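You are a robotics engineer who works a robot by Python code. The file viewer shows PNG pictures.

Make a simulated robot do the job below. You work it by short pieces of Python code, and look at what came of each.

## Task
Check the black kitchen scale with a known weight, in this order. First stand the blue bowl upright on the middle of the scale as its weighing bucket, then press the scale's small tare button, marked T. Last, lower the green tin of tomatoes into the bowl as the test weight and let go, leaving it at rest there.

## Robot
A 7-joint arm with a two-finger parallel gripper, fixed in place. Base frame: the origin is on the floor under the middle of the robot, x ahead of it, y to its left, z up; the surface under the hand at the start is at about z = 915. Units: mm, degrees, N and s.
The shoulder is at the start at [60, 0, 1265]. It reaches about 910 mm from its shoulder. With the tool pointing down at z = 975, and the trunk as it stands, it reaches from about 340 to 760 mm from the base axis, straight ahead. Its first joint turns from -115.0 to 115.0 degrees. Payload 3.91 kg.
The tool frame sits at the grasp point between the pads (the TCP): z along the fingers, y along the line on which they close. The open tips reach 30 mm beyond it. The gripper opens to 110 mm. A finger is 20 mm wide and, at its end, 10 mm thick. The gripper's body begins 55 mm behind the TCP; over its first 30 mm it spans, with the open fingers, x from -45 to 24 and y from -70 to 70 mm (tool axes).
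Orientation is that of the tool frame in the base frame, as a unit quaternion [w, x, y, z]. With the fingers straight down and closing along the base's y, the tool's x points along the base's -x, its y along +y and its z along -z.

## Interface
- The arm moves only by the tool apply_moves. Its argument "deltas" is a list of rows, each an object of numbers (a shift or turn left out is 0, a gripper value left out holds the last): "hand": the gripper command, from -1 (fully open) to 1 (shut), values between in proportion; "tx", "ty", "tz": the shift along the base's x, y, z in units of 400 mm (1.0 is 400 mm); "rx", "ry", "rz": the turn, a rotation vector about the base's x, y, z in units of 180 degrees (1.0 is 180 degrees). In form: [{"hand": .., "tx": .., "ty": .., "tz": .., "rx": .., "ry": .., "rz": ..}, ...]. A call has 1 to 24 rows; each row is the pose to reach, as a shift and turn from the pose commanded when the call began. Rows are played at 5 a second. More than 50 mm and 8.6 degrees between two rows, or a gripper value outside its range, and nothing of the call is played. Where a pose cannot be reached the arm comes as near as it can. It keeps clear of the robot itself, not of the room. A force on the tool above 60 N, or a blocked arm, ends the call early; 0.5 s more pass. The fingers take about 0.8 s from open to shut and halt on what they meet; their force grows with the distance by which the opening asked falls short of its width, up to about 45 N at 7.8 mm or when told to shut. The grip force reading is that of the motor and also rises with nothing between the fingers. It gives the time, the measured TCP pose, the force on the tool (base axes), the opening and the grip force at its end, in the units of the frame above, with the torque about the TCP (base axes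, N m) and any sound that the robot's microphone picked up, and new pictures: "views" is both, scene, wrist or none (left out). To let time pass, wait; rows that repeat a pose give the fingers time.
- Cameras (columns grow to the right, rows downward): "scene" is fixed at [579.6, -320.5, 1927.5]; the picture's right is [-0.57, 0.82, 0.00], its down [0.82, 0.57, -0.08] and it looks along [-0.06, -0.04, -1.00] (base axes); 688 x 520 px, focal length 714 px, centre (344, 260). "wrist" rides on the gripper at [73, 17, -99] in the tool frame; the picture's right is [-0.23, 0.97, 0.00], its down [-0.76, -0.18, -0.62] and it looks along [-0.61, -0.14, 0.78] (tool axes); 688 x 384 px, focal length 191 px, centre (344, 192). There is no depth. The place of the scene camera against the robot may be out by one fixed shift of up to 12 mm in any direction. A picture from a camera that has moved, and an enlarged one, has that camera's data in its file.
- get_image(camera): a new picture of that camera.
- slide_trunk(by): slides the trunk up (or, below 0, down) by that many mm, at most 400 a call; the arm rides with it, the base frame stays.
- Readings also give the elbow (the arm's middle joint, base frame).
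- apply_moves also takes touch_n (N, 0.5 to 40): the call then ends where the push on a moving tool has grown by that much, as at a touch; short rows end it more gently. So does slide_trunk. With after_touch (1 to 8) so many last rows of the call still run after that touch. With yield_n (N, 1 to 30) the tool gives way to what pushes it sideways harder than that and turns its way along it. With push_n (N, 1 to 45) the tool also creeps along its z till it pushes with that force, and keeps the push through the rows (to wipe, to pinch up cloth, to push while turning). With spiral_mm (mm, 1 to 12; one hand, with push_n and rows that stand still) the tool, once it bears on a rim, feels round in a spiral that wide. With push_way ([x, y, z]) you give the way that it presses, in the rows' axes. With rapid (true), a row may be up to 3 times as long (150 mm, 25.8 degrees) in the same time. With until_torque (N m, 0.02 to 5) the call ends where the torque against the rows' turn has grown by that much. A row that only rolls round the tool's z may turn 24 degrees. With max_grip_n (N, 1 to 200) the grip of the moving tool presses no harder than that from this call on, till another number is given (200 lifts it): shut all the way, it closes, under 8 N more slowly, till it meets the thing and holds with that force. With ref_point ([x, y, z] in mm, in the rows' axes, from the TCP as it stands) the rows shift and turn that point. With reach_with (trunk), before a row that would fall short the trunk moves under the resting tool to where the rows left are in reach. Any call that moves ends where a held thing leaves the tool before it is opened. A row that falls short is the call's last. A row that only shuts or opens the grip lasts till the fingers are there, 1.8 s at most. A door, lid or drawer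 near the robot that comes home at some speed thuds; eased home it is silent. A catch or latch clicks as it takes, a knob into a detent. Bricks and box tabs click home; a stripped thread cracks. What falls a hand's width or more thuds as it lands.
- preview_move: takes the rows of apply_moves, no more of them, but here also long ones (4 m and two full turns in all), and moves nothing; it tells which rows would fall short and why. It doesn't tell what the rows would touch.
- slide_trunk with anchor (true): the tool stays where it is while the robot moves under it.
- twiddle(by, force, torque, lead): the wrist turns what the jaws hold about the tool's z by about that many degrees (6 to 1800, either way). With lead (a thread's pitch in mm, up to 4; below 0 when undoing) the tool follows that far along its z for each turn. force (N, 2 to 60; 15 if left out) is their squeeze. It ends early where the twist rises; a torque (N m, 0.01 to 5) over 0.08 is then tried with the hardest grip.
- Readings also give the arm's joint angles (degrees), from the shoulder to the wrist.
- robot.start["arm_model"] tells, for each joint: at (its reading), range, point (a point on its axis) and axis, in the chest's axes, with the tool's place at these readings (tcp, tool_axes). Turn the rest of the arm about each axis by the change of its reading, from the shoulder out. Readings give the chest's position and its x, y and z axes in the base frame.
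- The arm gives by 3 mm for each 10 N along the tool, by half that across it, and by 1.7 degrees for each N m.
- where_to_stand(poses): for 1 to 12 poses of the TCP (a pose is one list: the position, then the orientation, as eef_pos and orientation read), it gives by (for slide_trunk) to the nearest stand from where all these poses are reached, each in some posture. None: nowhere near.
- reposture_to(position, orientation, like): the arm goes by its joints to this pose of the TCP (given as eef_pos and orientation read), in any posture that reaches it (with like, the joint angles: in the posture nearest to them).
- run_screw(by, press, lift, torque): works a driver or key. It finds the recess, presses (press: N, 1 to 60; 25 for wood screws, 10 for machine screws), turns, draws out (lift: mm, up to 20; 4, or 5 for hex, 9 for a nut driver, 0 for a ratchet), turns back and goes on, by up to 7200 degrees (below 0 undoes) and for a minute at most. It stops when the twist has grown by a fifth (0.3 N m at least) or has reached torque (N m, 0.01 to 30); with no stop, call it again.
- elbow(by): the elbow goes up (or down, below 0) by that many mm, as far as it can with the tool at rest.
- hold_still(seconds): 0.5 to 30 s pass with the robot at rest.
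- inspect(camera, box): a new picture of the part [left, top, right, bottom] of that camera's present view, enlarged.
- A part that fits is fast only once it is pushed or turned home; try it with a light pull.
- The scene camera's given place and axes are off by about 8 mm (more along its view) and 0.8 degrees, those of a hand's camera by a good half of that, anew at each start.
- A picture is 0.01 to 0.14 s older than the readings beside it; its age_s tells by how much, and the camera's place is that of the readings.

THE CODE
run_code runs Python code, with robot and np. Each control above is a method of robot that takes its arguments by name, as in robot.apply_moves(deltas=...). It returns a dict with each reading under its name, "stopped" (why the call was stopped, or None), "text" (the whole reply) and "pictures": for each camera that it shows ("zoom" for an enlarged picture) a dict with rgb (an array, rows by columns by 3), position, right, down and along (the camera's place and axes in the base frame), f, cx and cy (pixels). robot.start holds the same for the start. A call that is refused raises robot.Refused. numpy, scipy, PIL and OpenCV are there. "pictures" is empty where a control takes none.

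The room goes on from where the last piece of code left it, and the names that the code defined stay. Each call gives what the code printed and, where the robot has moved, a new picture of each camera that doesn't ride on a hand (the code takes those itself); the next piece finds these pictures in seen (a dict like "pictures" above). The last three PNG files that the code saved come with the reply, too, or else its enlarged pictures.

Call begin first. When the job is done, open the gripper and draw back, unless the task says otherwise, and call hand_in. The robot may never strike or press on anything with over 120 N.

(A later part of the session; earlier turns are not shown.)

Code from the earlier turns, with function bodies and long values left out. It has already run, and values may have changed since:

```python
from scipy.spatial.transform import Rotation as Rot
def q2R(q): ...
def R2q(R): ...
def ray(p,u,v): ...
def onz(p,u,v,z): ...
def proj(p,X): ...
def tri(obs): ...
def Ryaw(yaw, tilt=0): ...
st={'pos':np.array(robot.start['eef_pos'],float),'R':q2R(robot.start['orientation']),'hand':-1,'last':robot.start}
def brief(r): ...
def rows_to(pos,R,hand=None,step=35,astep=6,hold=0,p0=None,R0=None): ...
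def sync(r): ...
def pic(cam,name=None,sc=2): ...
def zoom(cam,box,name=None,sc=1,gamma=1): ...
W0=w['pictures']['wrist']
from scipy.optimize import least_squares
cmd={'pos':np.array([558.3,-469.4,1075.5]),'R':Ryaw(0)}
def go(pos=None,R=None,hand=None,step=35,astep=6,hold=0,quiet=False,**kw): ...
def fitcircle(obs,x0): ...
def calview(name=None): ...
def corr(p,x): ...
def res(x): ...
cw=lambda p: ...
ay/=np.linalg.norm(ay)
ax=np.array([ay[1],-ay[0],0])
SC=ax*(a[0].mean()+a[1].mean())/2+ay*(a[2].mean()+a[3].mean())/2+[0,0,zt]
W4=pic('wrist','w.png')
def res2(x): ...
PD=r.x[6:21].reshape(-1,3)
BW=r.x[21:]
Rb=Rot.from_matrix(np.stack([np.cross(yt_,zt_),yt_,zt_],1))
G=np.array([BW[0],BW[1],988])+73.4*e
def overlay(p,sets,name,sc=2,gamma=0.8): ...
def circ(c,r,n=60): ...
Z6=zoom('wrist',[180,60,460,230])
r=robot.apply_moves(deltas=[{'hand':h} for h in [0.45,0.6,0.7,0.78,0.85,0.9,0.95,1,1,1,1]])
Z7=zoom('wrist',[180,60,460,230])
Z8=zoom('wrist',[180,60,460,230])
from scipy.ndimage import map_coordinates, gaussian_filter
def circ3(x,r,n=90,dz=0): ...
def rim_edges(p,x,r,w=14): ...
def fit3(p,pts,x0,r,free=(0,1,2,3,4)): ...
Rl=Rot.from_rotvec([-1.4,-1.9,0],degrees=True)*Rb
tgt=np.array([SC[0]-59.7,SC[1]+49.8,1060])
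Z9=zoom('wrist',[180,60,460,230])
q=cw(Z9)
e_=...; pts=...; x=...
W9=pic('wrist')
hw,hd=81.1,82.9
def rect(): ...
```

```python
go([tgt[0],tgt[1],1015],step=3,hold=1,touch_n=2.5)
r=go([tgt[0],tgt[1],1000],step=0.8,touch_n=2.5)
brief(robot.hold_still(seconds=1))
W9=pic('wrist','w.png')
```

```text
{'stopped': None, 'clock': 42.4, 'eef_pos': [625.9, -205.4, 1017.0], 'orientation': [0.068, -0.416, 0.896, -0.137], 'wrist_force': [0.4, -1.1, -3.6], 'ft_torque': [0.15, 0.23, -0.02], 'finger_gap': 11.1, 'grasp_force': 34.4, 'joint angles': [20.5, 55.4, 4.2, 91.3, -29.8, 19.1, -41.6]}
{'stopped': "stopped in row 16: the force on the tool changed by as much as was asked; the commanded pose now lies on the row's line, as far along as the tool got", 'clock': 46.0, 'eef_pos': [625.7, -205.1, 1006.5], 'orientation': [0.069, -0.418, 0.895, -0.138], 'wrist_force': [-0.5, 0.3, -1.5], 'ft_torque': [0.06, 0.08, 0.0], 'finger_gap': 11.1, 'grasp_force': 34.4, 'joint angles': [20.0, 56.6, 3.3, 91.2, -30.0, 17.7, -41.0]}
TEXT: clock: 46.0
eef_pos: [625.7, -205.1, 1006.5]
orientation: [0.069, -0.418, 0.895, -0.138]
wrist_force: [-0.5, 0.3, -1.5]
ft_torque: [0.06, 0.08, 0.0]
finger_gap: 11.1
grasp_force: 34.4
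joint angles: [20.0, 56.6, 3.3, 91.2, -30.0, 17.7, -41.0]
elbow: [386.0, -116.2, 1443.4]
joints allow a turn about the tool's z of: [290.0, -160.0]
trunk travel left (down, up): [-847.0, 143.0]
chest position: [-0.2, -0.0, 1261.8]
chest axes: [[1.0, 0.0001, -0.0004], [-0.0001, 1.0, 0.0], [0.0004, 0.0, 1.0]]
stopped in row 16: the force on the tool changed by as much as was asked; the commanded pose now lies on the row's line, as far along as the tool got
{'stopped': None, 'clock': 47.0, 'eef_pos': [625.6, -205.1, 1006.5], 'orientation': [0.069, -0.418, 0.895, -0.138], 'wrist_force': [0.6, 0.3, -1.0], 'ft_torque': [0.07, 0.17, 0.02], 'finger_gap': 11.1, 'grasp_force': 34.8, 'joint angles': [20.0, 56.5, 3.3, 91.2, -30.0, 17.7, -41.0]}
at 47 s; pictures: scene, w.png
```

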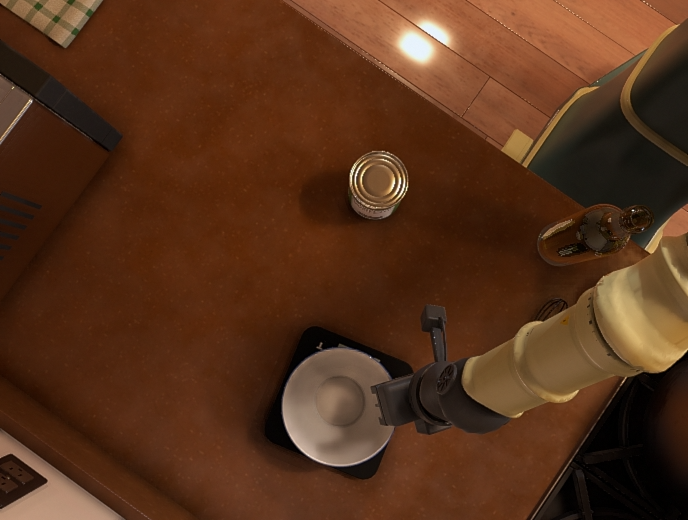

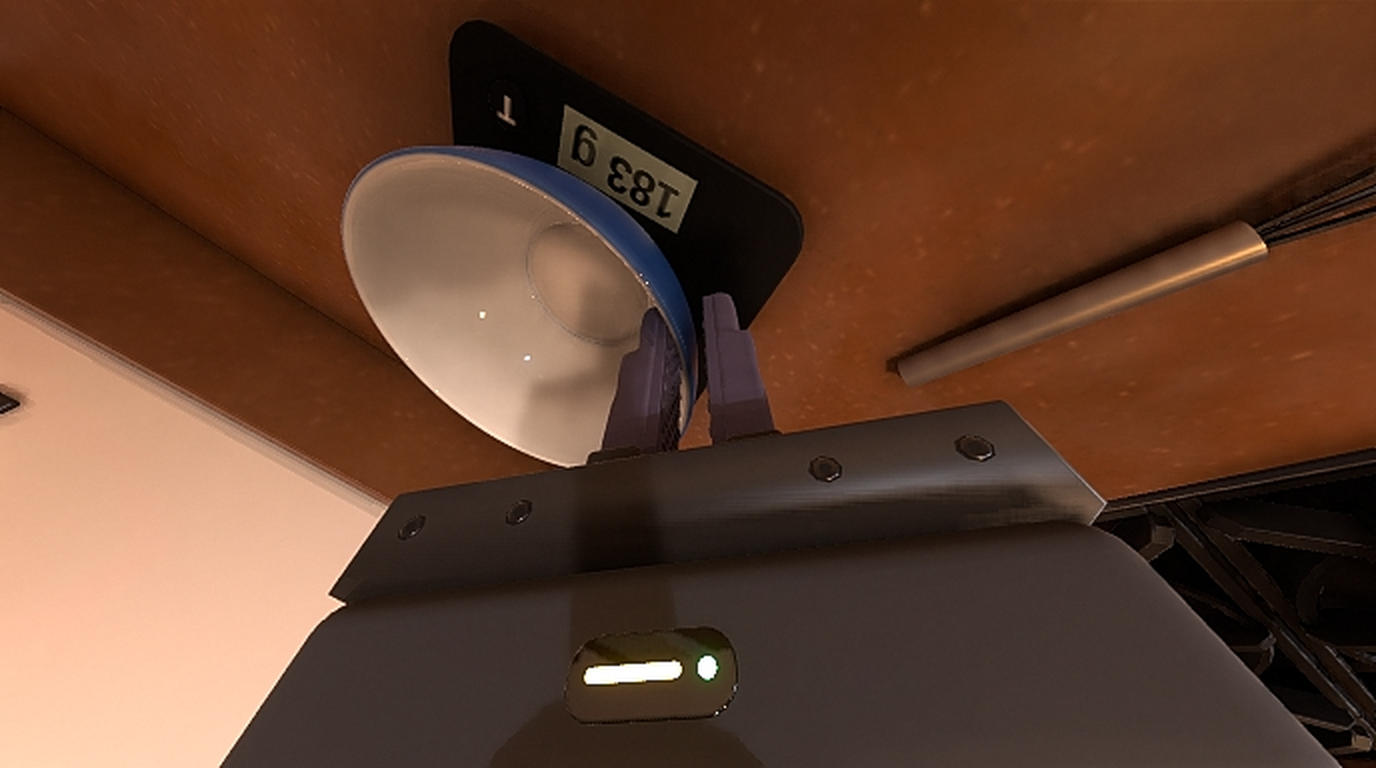

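```python
go(cmd['pos']+[0,0,-0.5],hold=1)
r=robot.apply_moves(deltas=[{'hand':h} for h in [0.9,0.82,0.74,0.66,0.55,0.45,0.35,0.3,0.3,0.3]]); sync(r); brief(r)
zt2=cmd['R'].apply([0,0,1])
go(cmd['pos']-zt2*60,step=8,hold=2)
Z10=zoom('wrist',[180,30,460,200]); q=cw(Z10); x=np.r_[686,-255,1005,0,0]
for w_ in (14,6):
    pts=rim_edges(q,x,73.5,w_); x,e_=fit3(q,pts,x,73.5)
print(np.round(x,1),e_,len(pts),SC); xb=x
overlay(q,[(circ3(x,73.5),(0,255,0)),(rect(),(255,255,0)),(PD,(255,0,0))],'w.png')
```

```text
{'stopped': None, 'clock': 47.7, 'eef_pos': [625.0, -207.2, 1006.1], 'orientation': [0.068, -0.418, 0.896, -0.138], 'wrist_force': [0.1, -0.2, -0.8], 'ft_torque': [0.07, 0.14, 0.0], 'finger_gap': 11.1, 'grasp_force': 34.0, 'joint angles': [20.1, 56.6, 3.4, 91.1, -30.0, 17.8, -41.2]}
{'stopped': None, 'clock': 50.5, 'eef_pos': [625.3, -207.5, 1005.8], 'orientation': [0.07, -0.417, 0.896, -0.137], 'wrist_force': [0.4, 0.8, 0.2], 'ft_torque': [0.04, -0.02, -0.04], 'finger_gap': 38.7, 'grasp_force': 0.1, 'joint angles': [20.4, 56.7, 3.6, 91.0, -29.9, 17.8, -41.3]}
{'stopped': None, 'clock': 52.6, 'eef_pos': [612.8, -196.0, 1060.7], 'orientation': [0.07, -0.417, 0.896, -0.137], 'wrist_force': [-0.1, -0.3, 0.0], 'ft_torque': [0.03, -0.03, 0.01], 'finger_gap': 38.7, 'grasp_force': 0.0, 'joint angles': [20.9, 48.7, 5.3, 96.1, -29.0, 20.9, -41.9]}
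[ 686.7 -257.2 1003.9    0.4    0.5] 0.09223371727165386 79 [ 686.31692707 -255.64971281  937.03489639]
at 53 s; pictures: scene, w.png
```

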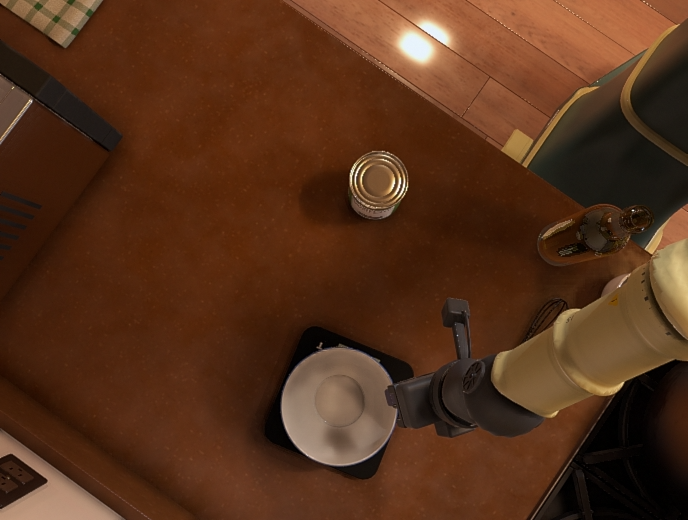

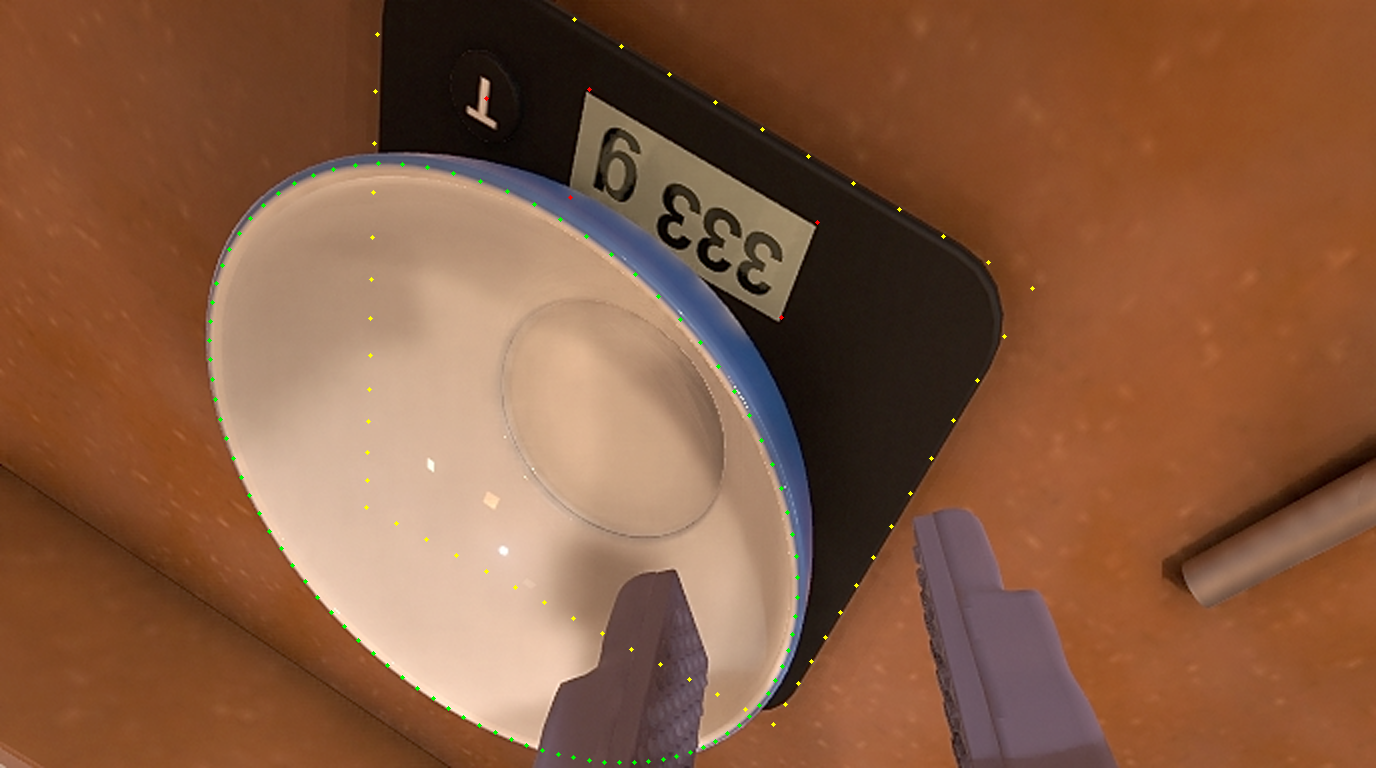

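```python
Tb=np.array([640.5,-320.1,937.5]); Rp=Ryaw(52,35); edge=np.array([9,0,29.5])
Pp=Tb-Rp.apply(edge); zp=Rp.apply([0,0,1]); print(Pp)
go(cmd['pos']+[0,0,35],hand=0.3,quiet=True)
A=Pp-zp*80+[0,0,60]
rows=rows_to(A,Rp,p0=cmd['pos'],R0=cmd['R'],step=80,astep=20)+rows_to(Pp,Rp,p0=cmd['pos'],R0=cmd['R'])[-1:]
pv=robot.preview_move(deltas=rows)['text']; print(pv)
if 'every row' in pv:
    go(A,Rp,hand=1,step=20,astep=4,hold=1)
    go(Pp-zp*45,step=12,hold=2,touch_n=4)
    W=pic('wrist','w.png'); Z=zoom('wrist',[270,80,450,200]); overlay(cw(Z),[(PD,(255,0,0)),(st['pos']+st['R'].apply([edge]),(0,255,0))],'z1.png',gamma=0.6)
```

```text
[ 634.62158021 -327.62403422  966.82717323]
every row is in reach
{'stopped': None, 'clock': 56.0, 'eef_pos': [606.7, -364.6, 1091.8], 'orientation': [0.271, -0.419, 0.857, 0.132], 'wrist_force': [0.0, -0.6, -0.7], 'ft_torque': [0.01, -0.01, -0.02], 'finger_gap': 0.0, 'grasp_force': 35.1, 'joint angles': [60.8, 73.0, 45.6, 53.7, -9.1, 63.8, -90.5]}
{'stopped': None, 'clock': 60.2, 'eef_pos': [620.4, -348.1, 1001.3], 'orientation': [0.27, -0.419, 0.857, 0.132], 'wrist_force': [0.7, 0.8, 0.6], 'ft_torque': [0.0, 0.01, -0.03], 'finger_gap': 0.0, 'grasp_force': 35.0, 'joint angles': [57.9, 81.3, 43.8, 51.4, -10.3, 57.7, -93.0]}
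at 60 s; pictures: scene, w.png, z1.png
```

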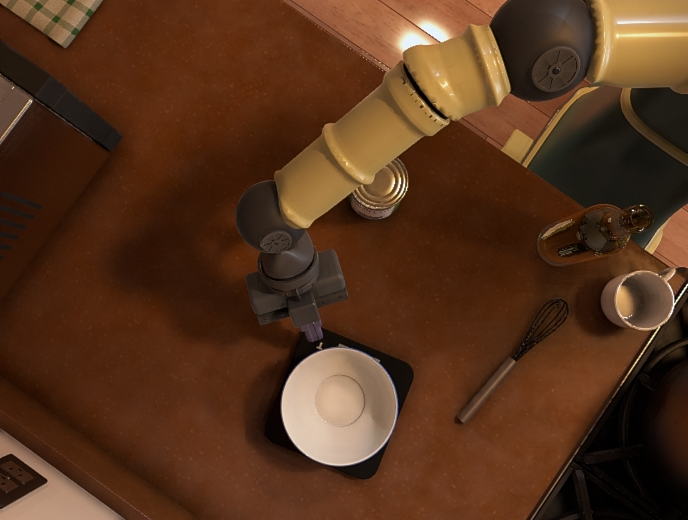

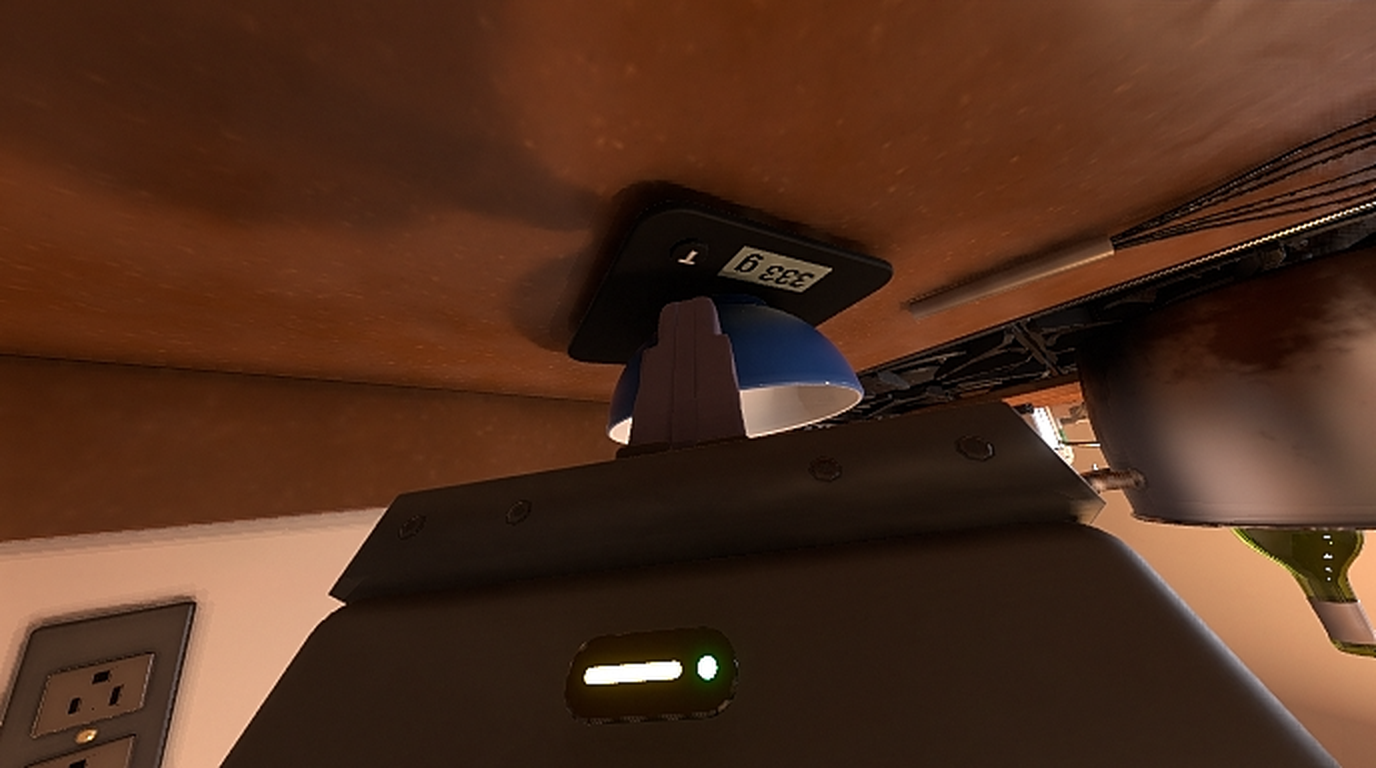

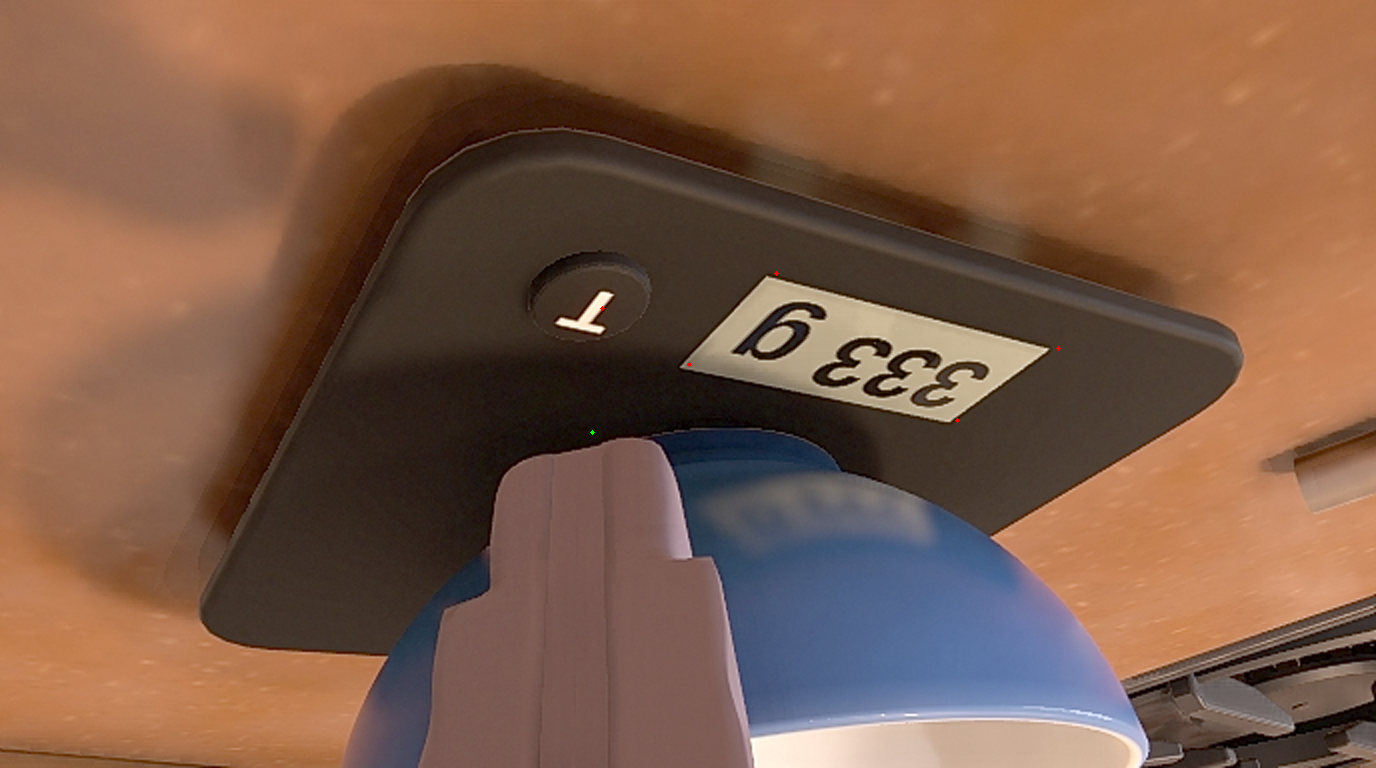

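```python
go(Pp-zp*8,step=6,hold=3,touch_n=2.5)
Z=zoom('wrist',[270,100,450,220]); overlay(cw(Z),[(PD,(255,0,0)),(st['pos']+st['R'].apply([edge]),(0,255,0))],'z1.png',gamma=0.6)
print(st['pos']+st['R'].apply(edge))
zs=zoom('scene',[270,290,390,380],'z2.png',1,0.6)
```

```text
{'stopped': None, 'clock': 62.4, 'eef_pos': [632.4, -333.2, 972.6], 'orientation': [0.27, -0.419, 0.857, 0.132], 'wrist_force': [0.3, -0.1, 0.0], 'ft_torque': [-0.02, -0.02, 0.0], 'finger_gap': 0.0, 'grasp_force': 34.5, 'joint angles': [55.6, 84.3, 43.4, 49.6, -10.5, 55.7, -93.1]}
[ 638.25617404 -325.67550118  943.26849572]
at 62 s; pictures: scene, z1.png, z2.png
```

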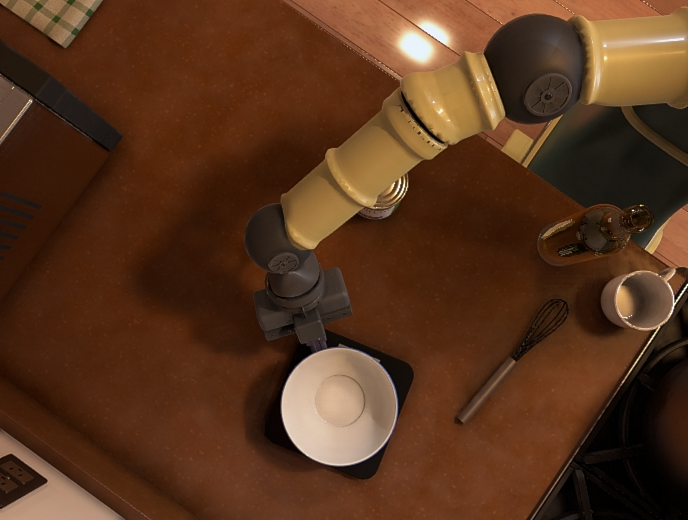

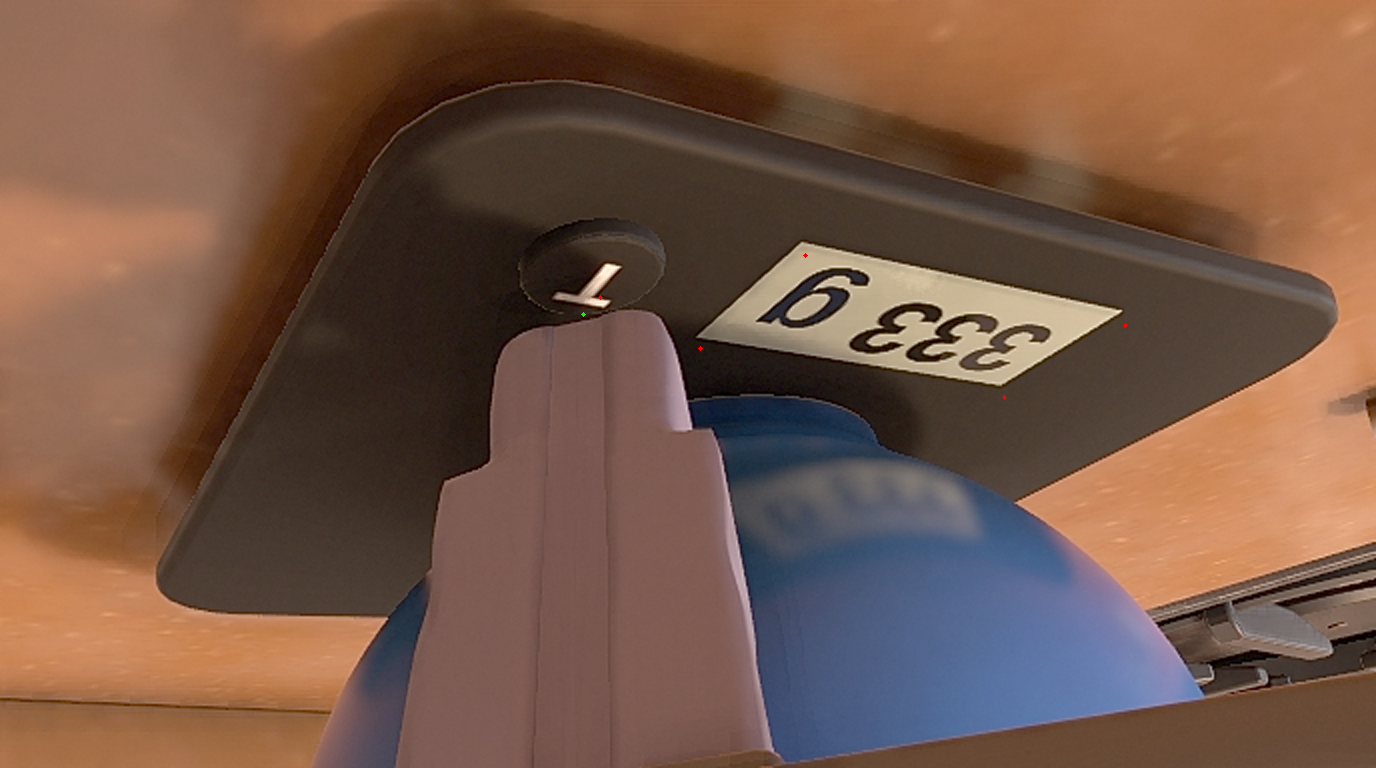

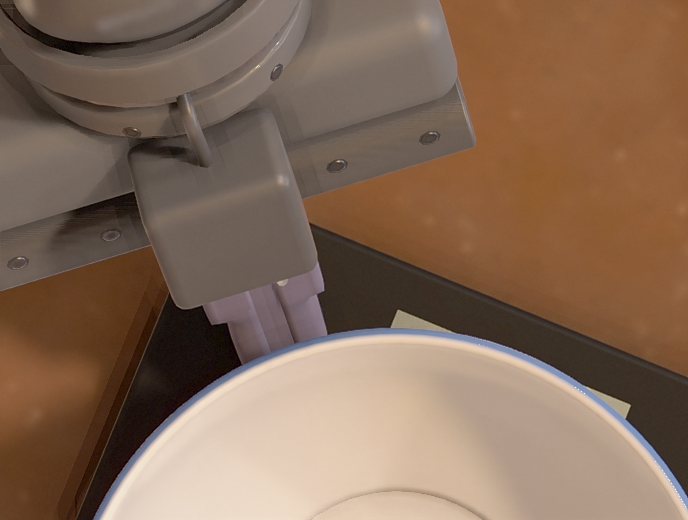

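```python
h=np.array([np.cos(np.radians(52)),np.sin(np.radians(52)),0]); l=np.array([-h[1],h[0],0])
go(cmd['pos']+h*4.5+l*1.5+[0,0,-2],step=2,hold=2,touch_n=2.5)
print(st['pos']+st['R'].apply(edge))
r=go(cmd['pos']+[0,0,-14],step=0.7,touch_n=3)
print(st['pos']+st['R'].apply(edge))
Z=zoom('wrist',[270,100,450,220],'z1.png',2,0.6)
```

```text
{'stopped': None, 'clock': 63.6, 'eef_pos': [634.8, -327.8, 971.6], 'orientation': [0.27, -0.419, 0.857, 0.132], 'wrist_force': [1.3, -0.4, -0.4], 'ft_torque': [0.02, -0.01, 0.02], 'finger_gap': 0.0, 'grasp_force': 34.2, 'joint angles': [55.3, 84.3, 43.3, 50.4, -10.5, 54.8, -92.8]}
[ 640.65617404 -320.27550118  942.26849572]
{'stopped': "stopped in row 14: the force on the tool changed by as much as was asked; the commanded pose now lies on the row's line, as far along as the tool got", 'clock': 67.0, 'eef_pos': [634.0, -327.2, 964.5], 'orientation': [0.271, -0.418, 0.857, 0.133], 'wrist_force': [-0.1, 0.6, 2.7], 'ft_torque': [0.03, 0.03, 0.02], 'finger_gap': 0.0, 'grasp_force': 34.1, 'joint angles': [55.3, 85.1, 43.2, 49.9, -10.5, 54.6, -93.2]}
TEXT: clock: 67.0
eef_pos: [634.0, -327.2, 964.5]
orientation: [0.271, -0.418, 0.857, 0.133]
wrist_force: [-0.1, 0.6, 2.7]
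ft_torque: [0.03, 0.03, 0.02]
finger_gap: 0.0
grasp_force: 34.1
joint angles: [55.3, 85.1, 43.2, 49.9, -10.5, 54.6, -93.2]
elbow: [303.2, -306.3, 1266.4]
joints allow a turn about the tool's z of: [290.0, -90.0]
trunk travel left (down, up): [-847.0, 143.0]
chest position: [1.1, -0.1, 1260.7]
chest axes: [[1.0, 0.0001, 0.0], [-0.0001, 1.0, -0.0001], [0.0, 0.0001, 1.0]]
heard: click
stopped in row 14: the force on the tool changed by as much as was asked; the commanded pose now lies on the row's line, as far along as the tool got
[ 639.88498685 -319.59331782  935.19547277]
at 67 s; pictures: scene, z1.png
```

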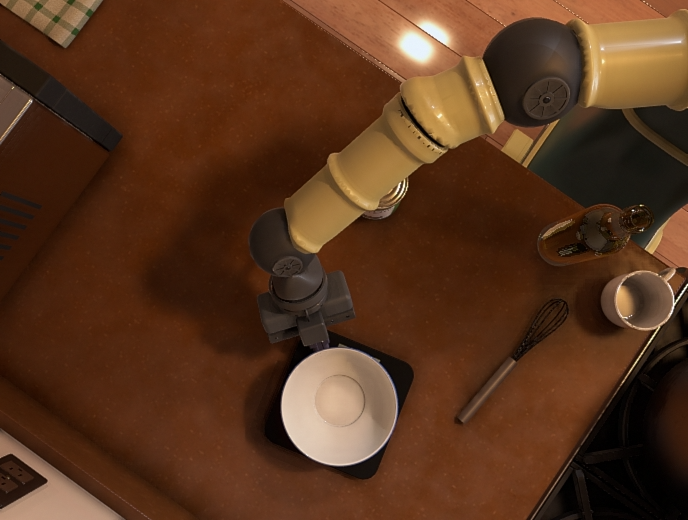

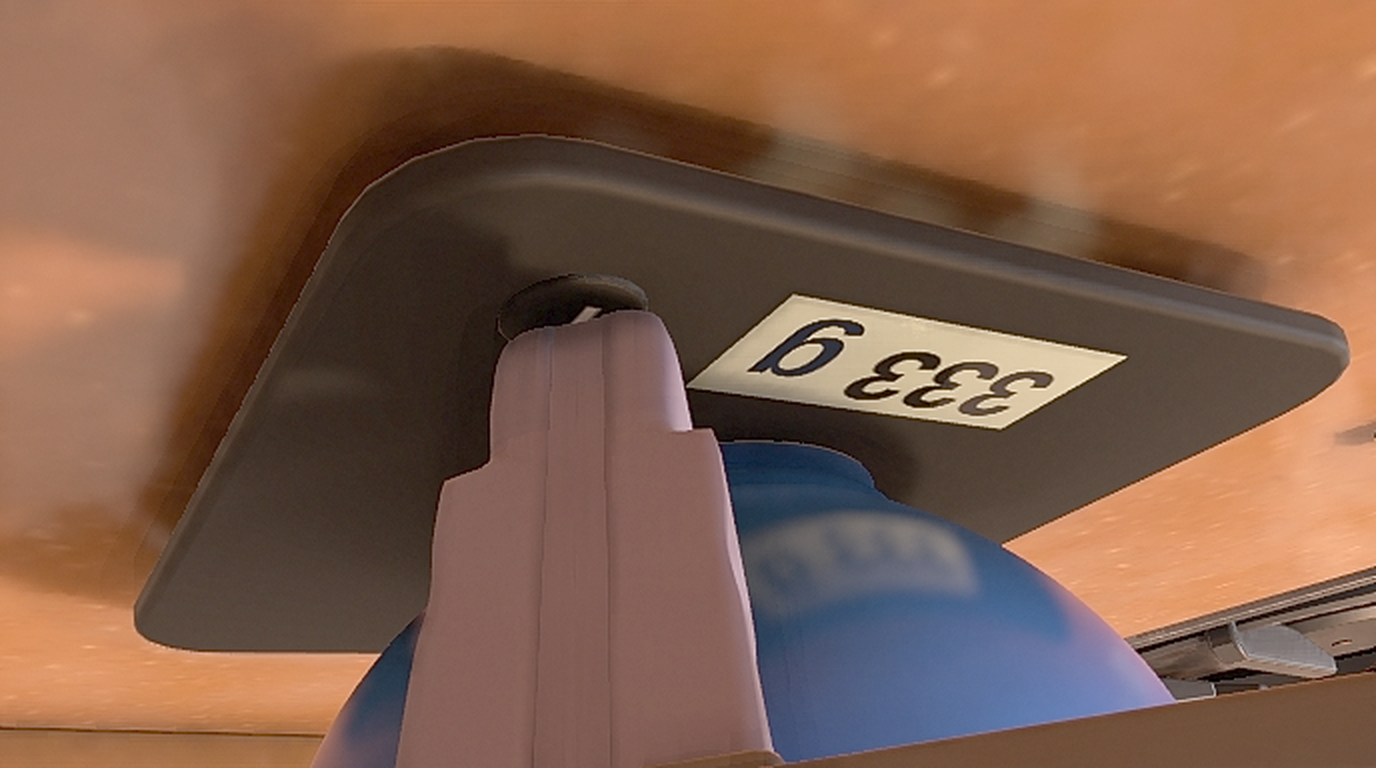

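```python
p=cmd['pos'].copy()
r=go(p+[0,0,5],step=5); print(r['text'])
r=go(p+[0,0,5]-zp*25,step=10,hold=1)
r=robot.hold_still(seconds=1.5); print(r['text'])
Z=zoom('wrist',[270,80,450,200],'z1.png',2,0.6)
```

```text
{'stopped': None, 'clock': 67.7, 'eef_pos': [633.2, -329.7, 969.1], 'orientation': [0.27, -0.418, 0.858, 0.131], 'wrist_force': [-0.4, -0.6, -0.1], 'ft_torque': [-0.03, 0.0, -0.01], 'finger_gap': 0.0, 'grasp_force': 34.7, 'joint angles': [55.4, 84.5, 43.2, 50.4, -10.5, 54.6, -93.0]}
clock: 67.7
eef_pos: [633.2, -329.7, 969.1]
orientation: [0.27, -0.418, 0.858, 0.131]
wrist_force: [-0.4, -0.6, -0.1]
ft_torque: [-0.03, 0.0, -0.01]
finger_gap: 0.0
grasp_force: 34.7
joint angles: [55.4, 84.5, 43.2, 50.4, -10.5, 54.6, -93.0]
elbow: [303.2, -305.0, 1271.3]
joints allow a turn about the tool's z of: [290.0, -90.0]
trunk travel left (down, up): [-847.0, 143.0]
chest position: [1.4, -0.3, 1260.7]
chest axes: [[1.0, 0.0001, -0.0002], [-0.0001, 1.0, 0.0001], [0.0002, -0.0001, 1.0]]
{'stopped': None, 'clock': 68.8, 'eef_pos': [624.6, -339.3, 987.2], 'orientation': [0.27, -0.418, 0.858, 0.131], 'wrist_force': [0.1, -0.1, -0.4], 'ft_torque': [-0.04, 0.0, -0.01], 'finger_gap': 0.0, 'grasp_force': 34.9, 'joint angles': [57.1, 82.4, 43.4, 51.8, -10.2, 55.9, -93.1]}
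clock: 70.3
eef_pos: [625.8, -338.5, 988.7]
orientation: [0.27, -0.418, 0.858, 0.131]
wrist_force: [0.0, 0.5, -0.3]
mean force: [0.01, 0.22, 0.05]
ft_torque: [0.03, -0.02, -0.01]
finger_gap: 0.0
grasp_force: 34.6
joint angles: [57.1, 82.4, 43.4, 51.8, -10.2, 56.0, -93.1]
elbow: [292.5, -313.2, 1284.2]
trunk travel left (down, up): [-847.0, 143.0]
chest position: [1.3, -0.3, 1260.7]
chest axes: [[1.0, 0.0001, -0.0002], [-0.0001, 1.0, 0.0001], [0.0002, -0.0001, 1.0]]
at 70 s; pictures: scene, z1.png
```

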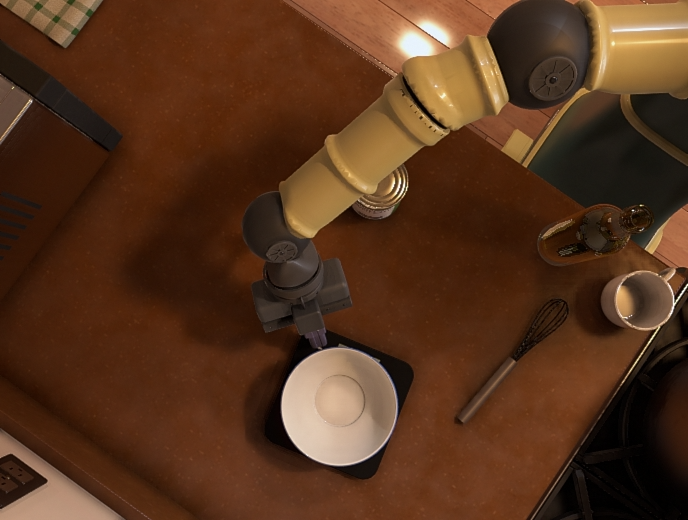

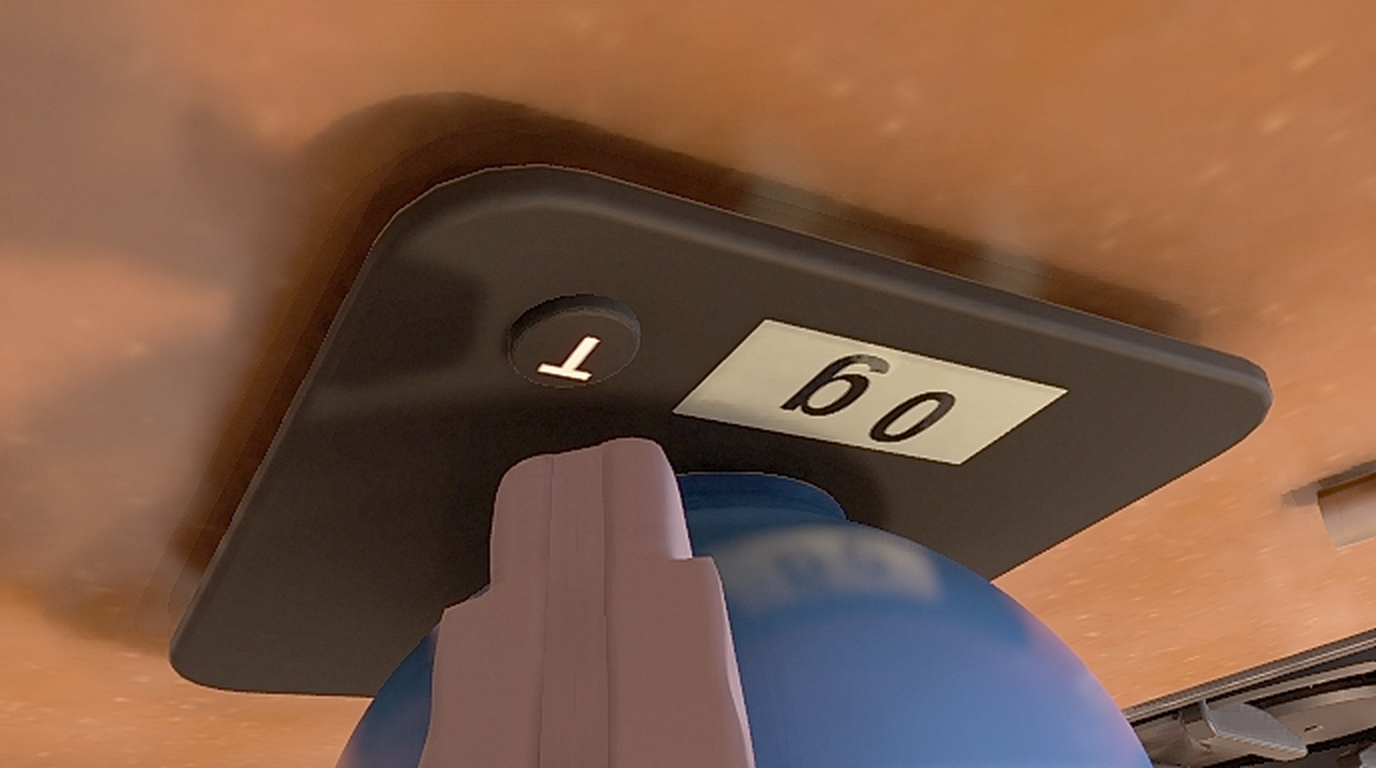

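```python
go(cmd['pos']-zp*50,step=15,quiet=True)
go([580,-380,1130],Ryaw(40,15),step=25,astep=5,quiet=True)
go([440,-370,1140],Ryaw(20),hand=-1,step=25,astep=5,hold=2)
Wt1=pic('wrist','w.png'); c=proj(cw(Wt1),[414,-380,1000])[0]; print(c)
Zt1=zoom('wrist',[c[0]-108,max(0,c[1]-60),c[0]+108,max(0,c[1]-60)+120],'z1.png',2)
go([415,-385,1120],Ryaw(-30),step=25,astep=6,hold=2)
Wt2=pic('wrist'); c=proj(cw(Wt2),[414,-380,1000])[0]; print(c)
Zt2=zoom('wrist',[c[0]-108,max(0,c[1]-60),c[0]+108,max(0,c[1]-60)+120],'z2.png',2)
```

```text
{'stopped': None, 'clock': 75.2, 'eef_pos': [441.0, -370.8, 1137.8], 'orientation': [-0.004, -0.171, 0.985, -0.001], 'wrist_force': [0.0, 1.0, -0.1], 'ft_torque': [0.01, 0.01, 0.0], 'finger_gap': 109.9, 'grasp_force': 0.0, 'joint angles': [55.9, 41.8, 18.0, 93.5, -16.7, 47.5, -50.6]}
[339.49417058  91.82011682]
{'stopped': None, 'clock': 77.4, 'eef_pos': [415.5, -385.2, 1119.2], 'orientation': [-0.003, 0.259, 0.966, 0.001], 'wrist_force': [0.7, -1.0, -0.4], 'ft_torque': [-0.02, 0.04, 0.02], 'finger_gap': 109.9, 'grasp_force': 0.1, 'joint angles': [51.2, 41.8, 5.8, 95.5, -5.7, 43.4, -12.6]}
[347.68954102 118.50460179]
at 77 s; pictures: scene, w.png, z1.png, z2.png
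```

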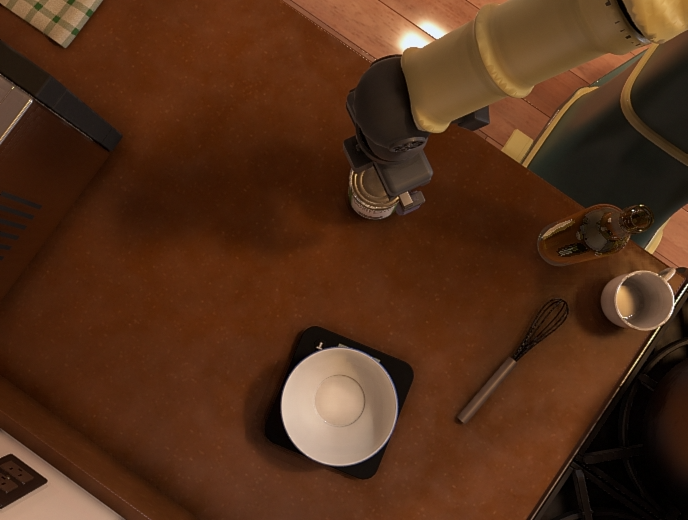

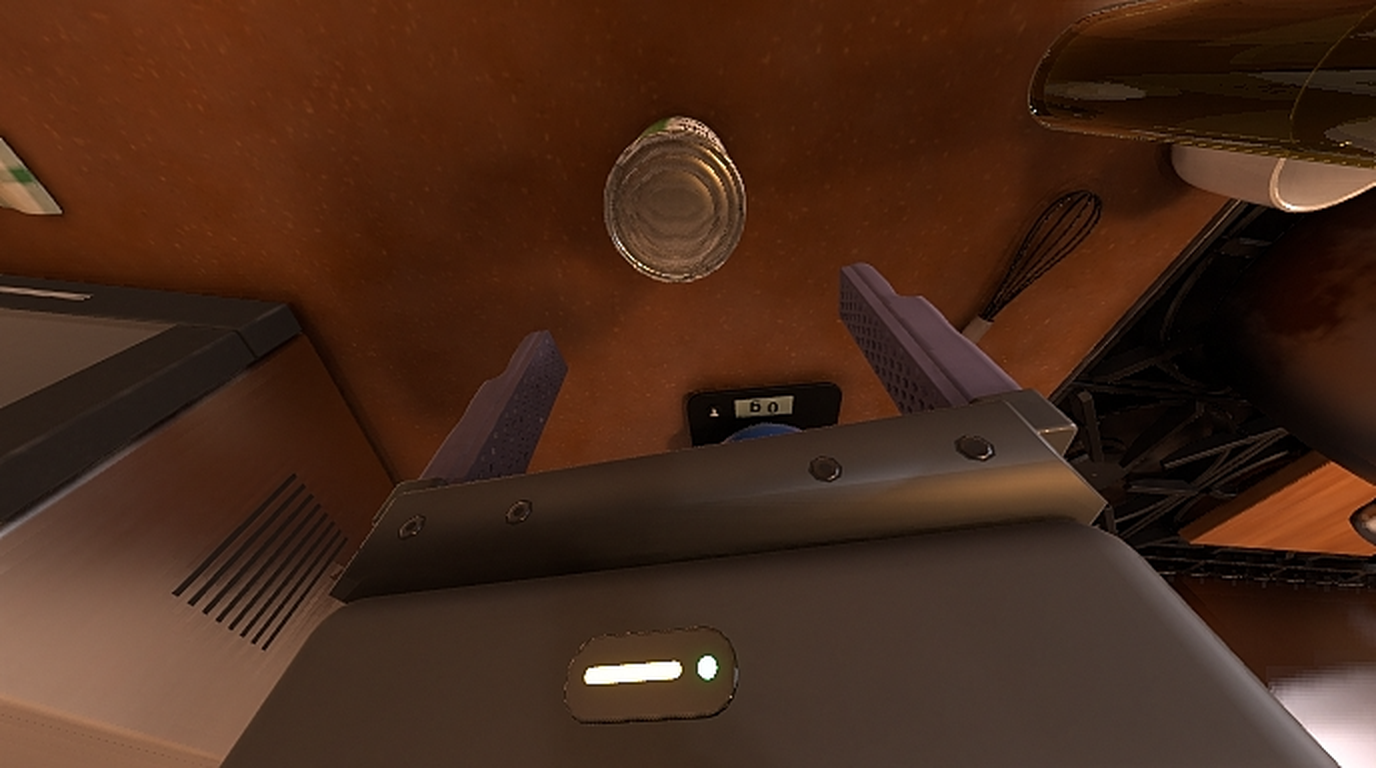

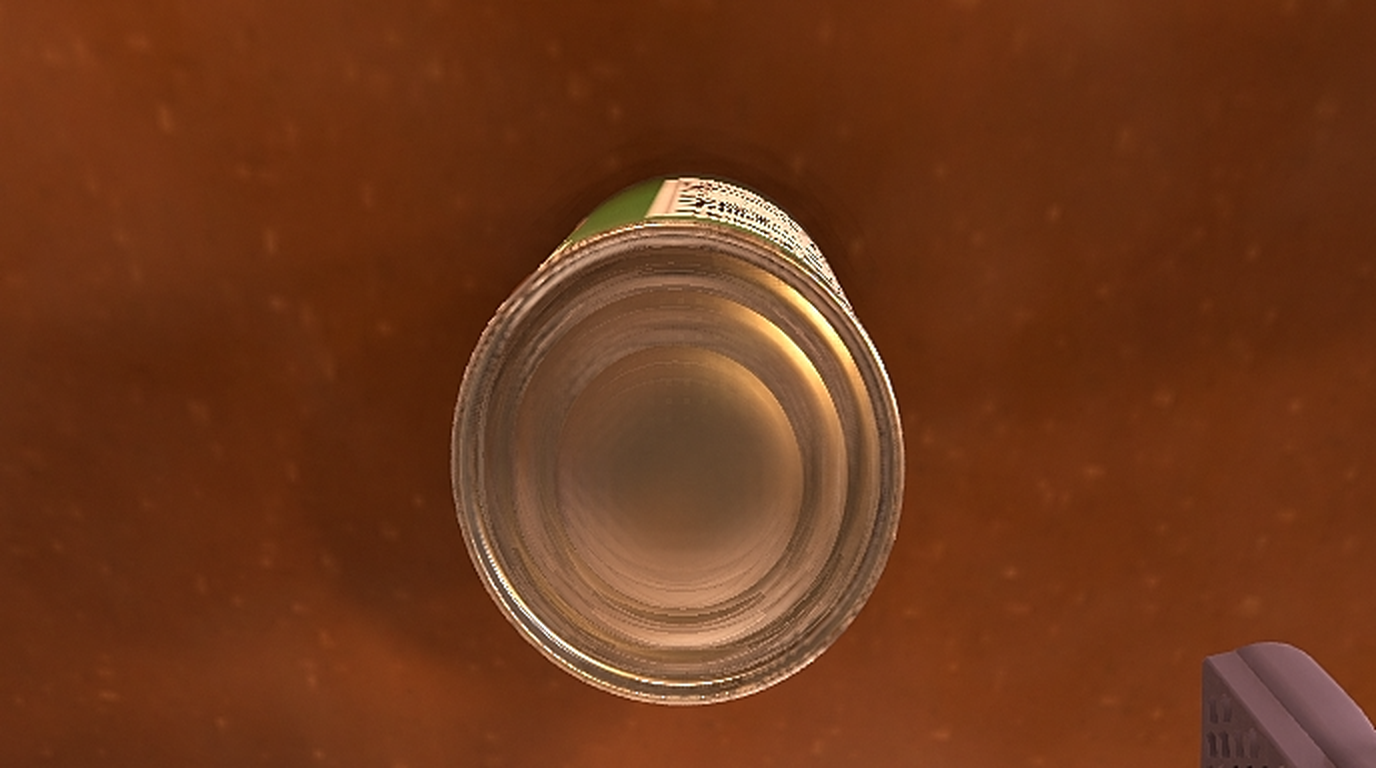

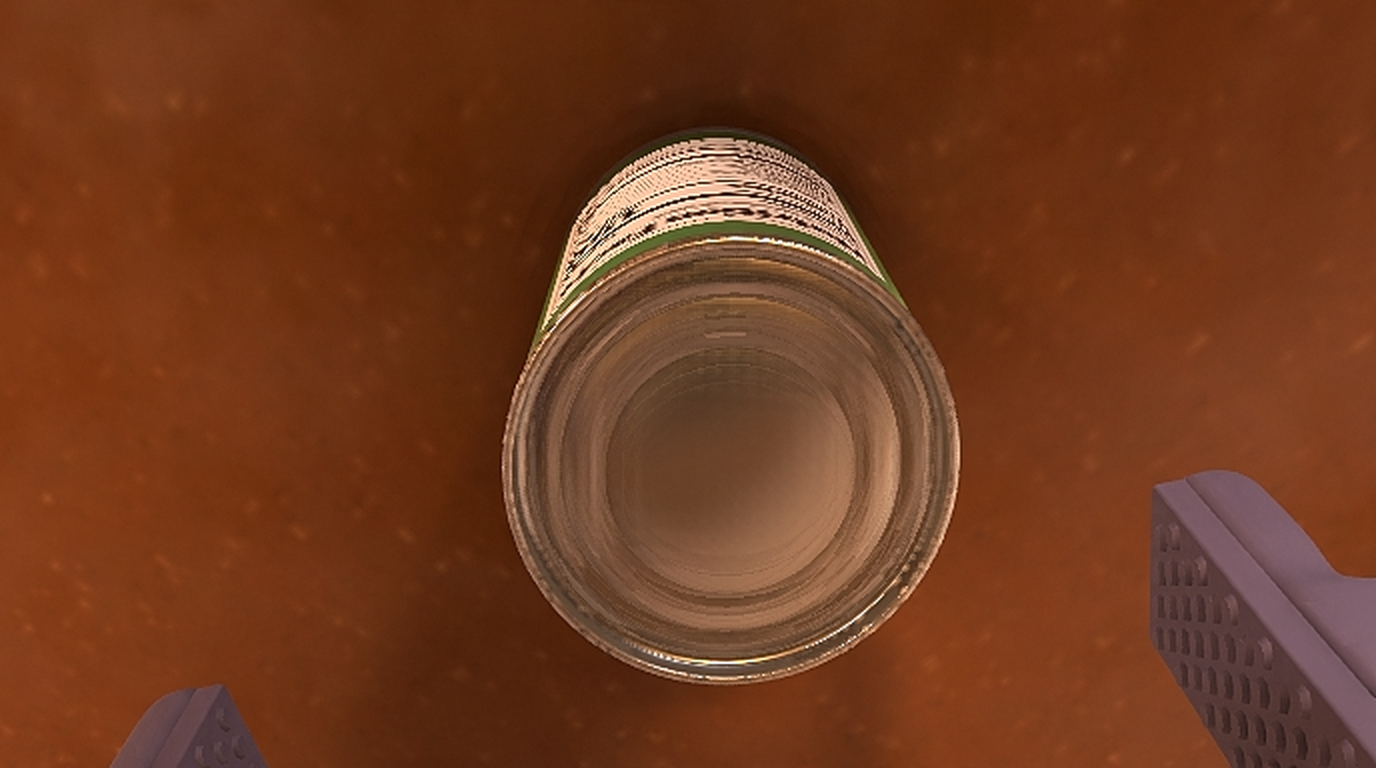

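```python
t1=np.array([(451,460),(904,465),(690,706),(690,224),(520,636),(846,630),(500,310),(858,320)])/2
t2=np.array([(502,462),(961,450),(728,685),(730,237),(570,622),(895,618),(545,335),(912,318)])/2
t0=np.array([(427,146),(500,215),(470,92),(541,160)])/2
t4=np.array([(224,415),(60,434),(150,431)])/2
TC,e_=fitcircle([(cw(Zt1),t1),(cw(Zt2),t2),(cw(W0),t0)],[414,-380,1020,37]); print(TC,e_)
TC2,e_=fitcircle([(cw(Zt1),t1),(cw(Zt2),t2),(cw(W0),t0),(cw(W4),t4)],[414,-380,1020,37]); print(TC2,e_)
overlay(cw(W4),[(circ(TC[:3],TC[3]),(0,255,0)),(circ([TC[0],TC[1],915],TC[3]),(255,0,0))],'w.png')
for yaw in (-20,0,15):
    rows=[rows_to(P,Ryaw(yaw),p0=cmd['pos'],R0=cmd['R'])[-1] for P in ([414,-380,1010],[414,-380,1140],[686.7,-257.2,1140],[686.7,-257.2,1040])]
    print(yaw,robot.preview_move(deltas=rows)['text'])
```

```text
[ 424.17128224 -380.49870244 1025.7119357    37.67609288] [-0.3 -0.4  0.4 -1.   0.5  0.1 -0.6 -0.5  0.4 -0.6  0.2 -0.6  0.1  0.4
  0.1 -0.8  0.7 -1.8  1.4  2.1]
[ 423.88490584 -380.2723038  1026.73404511   37.49712789] [-0.1 -0.6  0.4 -1.   0.6 -0.1 -0.5 -0.7  0.4 -0.6  0.2 -0.5  0.1  0.4
  0.1 -0.8  0.4 -1.5  1.3  2.4  0.4  1.4 -1.8]
-20 every row is in reach
0 every row is in reach
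15 every row is in reach
at 77 s; pictures: scene, w.png
```

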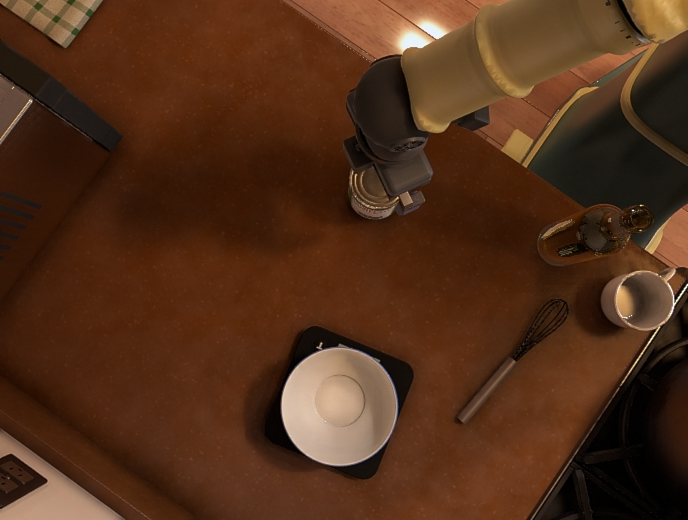

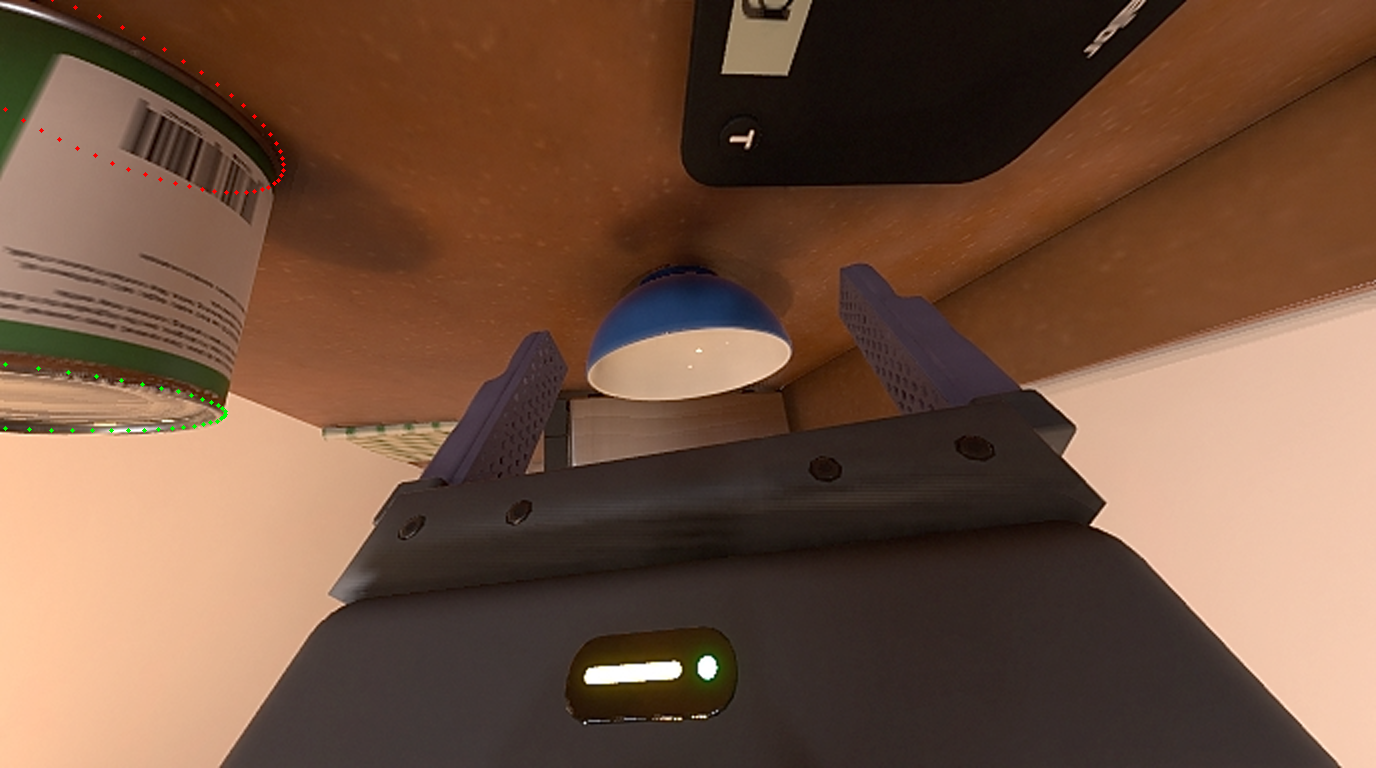

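```python
Rt=Ryaw(-20)
go([424,-380.4,1075],Rt,step=15,hold=2)
go([424,-380.4,1011],step=10,hold=3,touch_n=4)
Z=zoom('wrist',[240,90,460,240]); overlay(cw(Z),[(circ(TC[:3],TC[3]),(0,255,0)),(circ([TC[0],TC[1],915],TC[3]),(255,0,0))],'z1.png')
```

```text
{'stopped': None, 'clock': 78.9, 'eef_pos': [425.5, -380.2, 1073.9], 'orientation': [-0.002, 0.172, 0.985, 0.0], 'wrist_force': [1.0, -0.3, 0.2], 'ft_torque': [0.03, 0.0, 0.01], 'finger_gap': 109.9, 'grasp_force': 0.1, 'joint angles': [51.1, 46.6, 7.5, 96.0, -9.0, 38.2, -19.0]}
{'stopped': None, 'clock': 82.2, 'eef_pos': [424.0, -381.1, 1009.2], 'orientation': [-0.002, 0.172, 0.985, 0.0], 'wrist_force': [-0.6, -0.4, -0.1], 'ft_torque': [0.02, 0.02, 0.0], 'finger_gap': 109.9, 'grasp_force': 0.0, 'joint angles': [50.2, 53.6, 6.1, 95.7, -9.7, 31.4, -18.4]}
at 82 s; pictures: scene, z1.png
```

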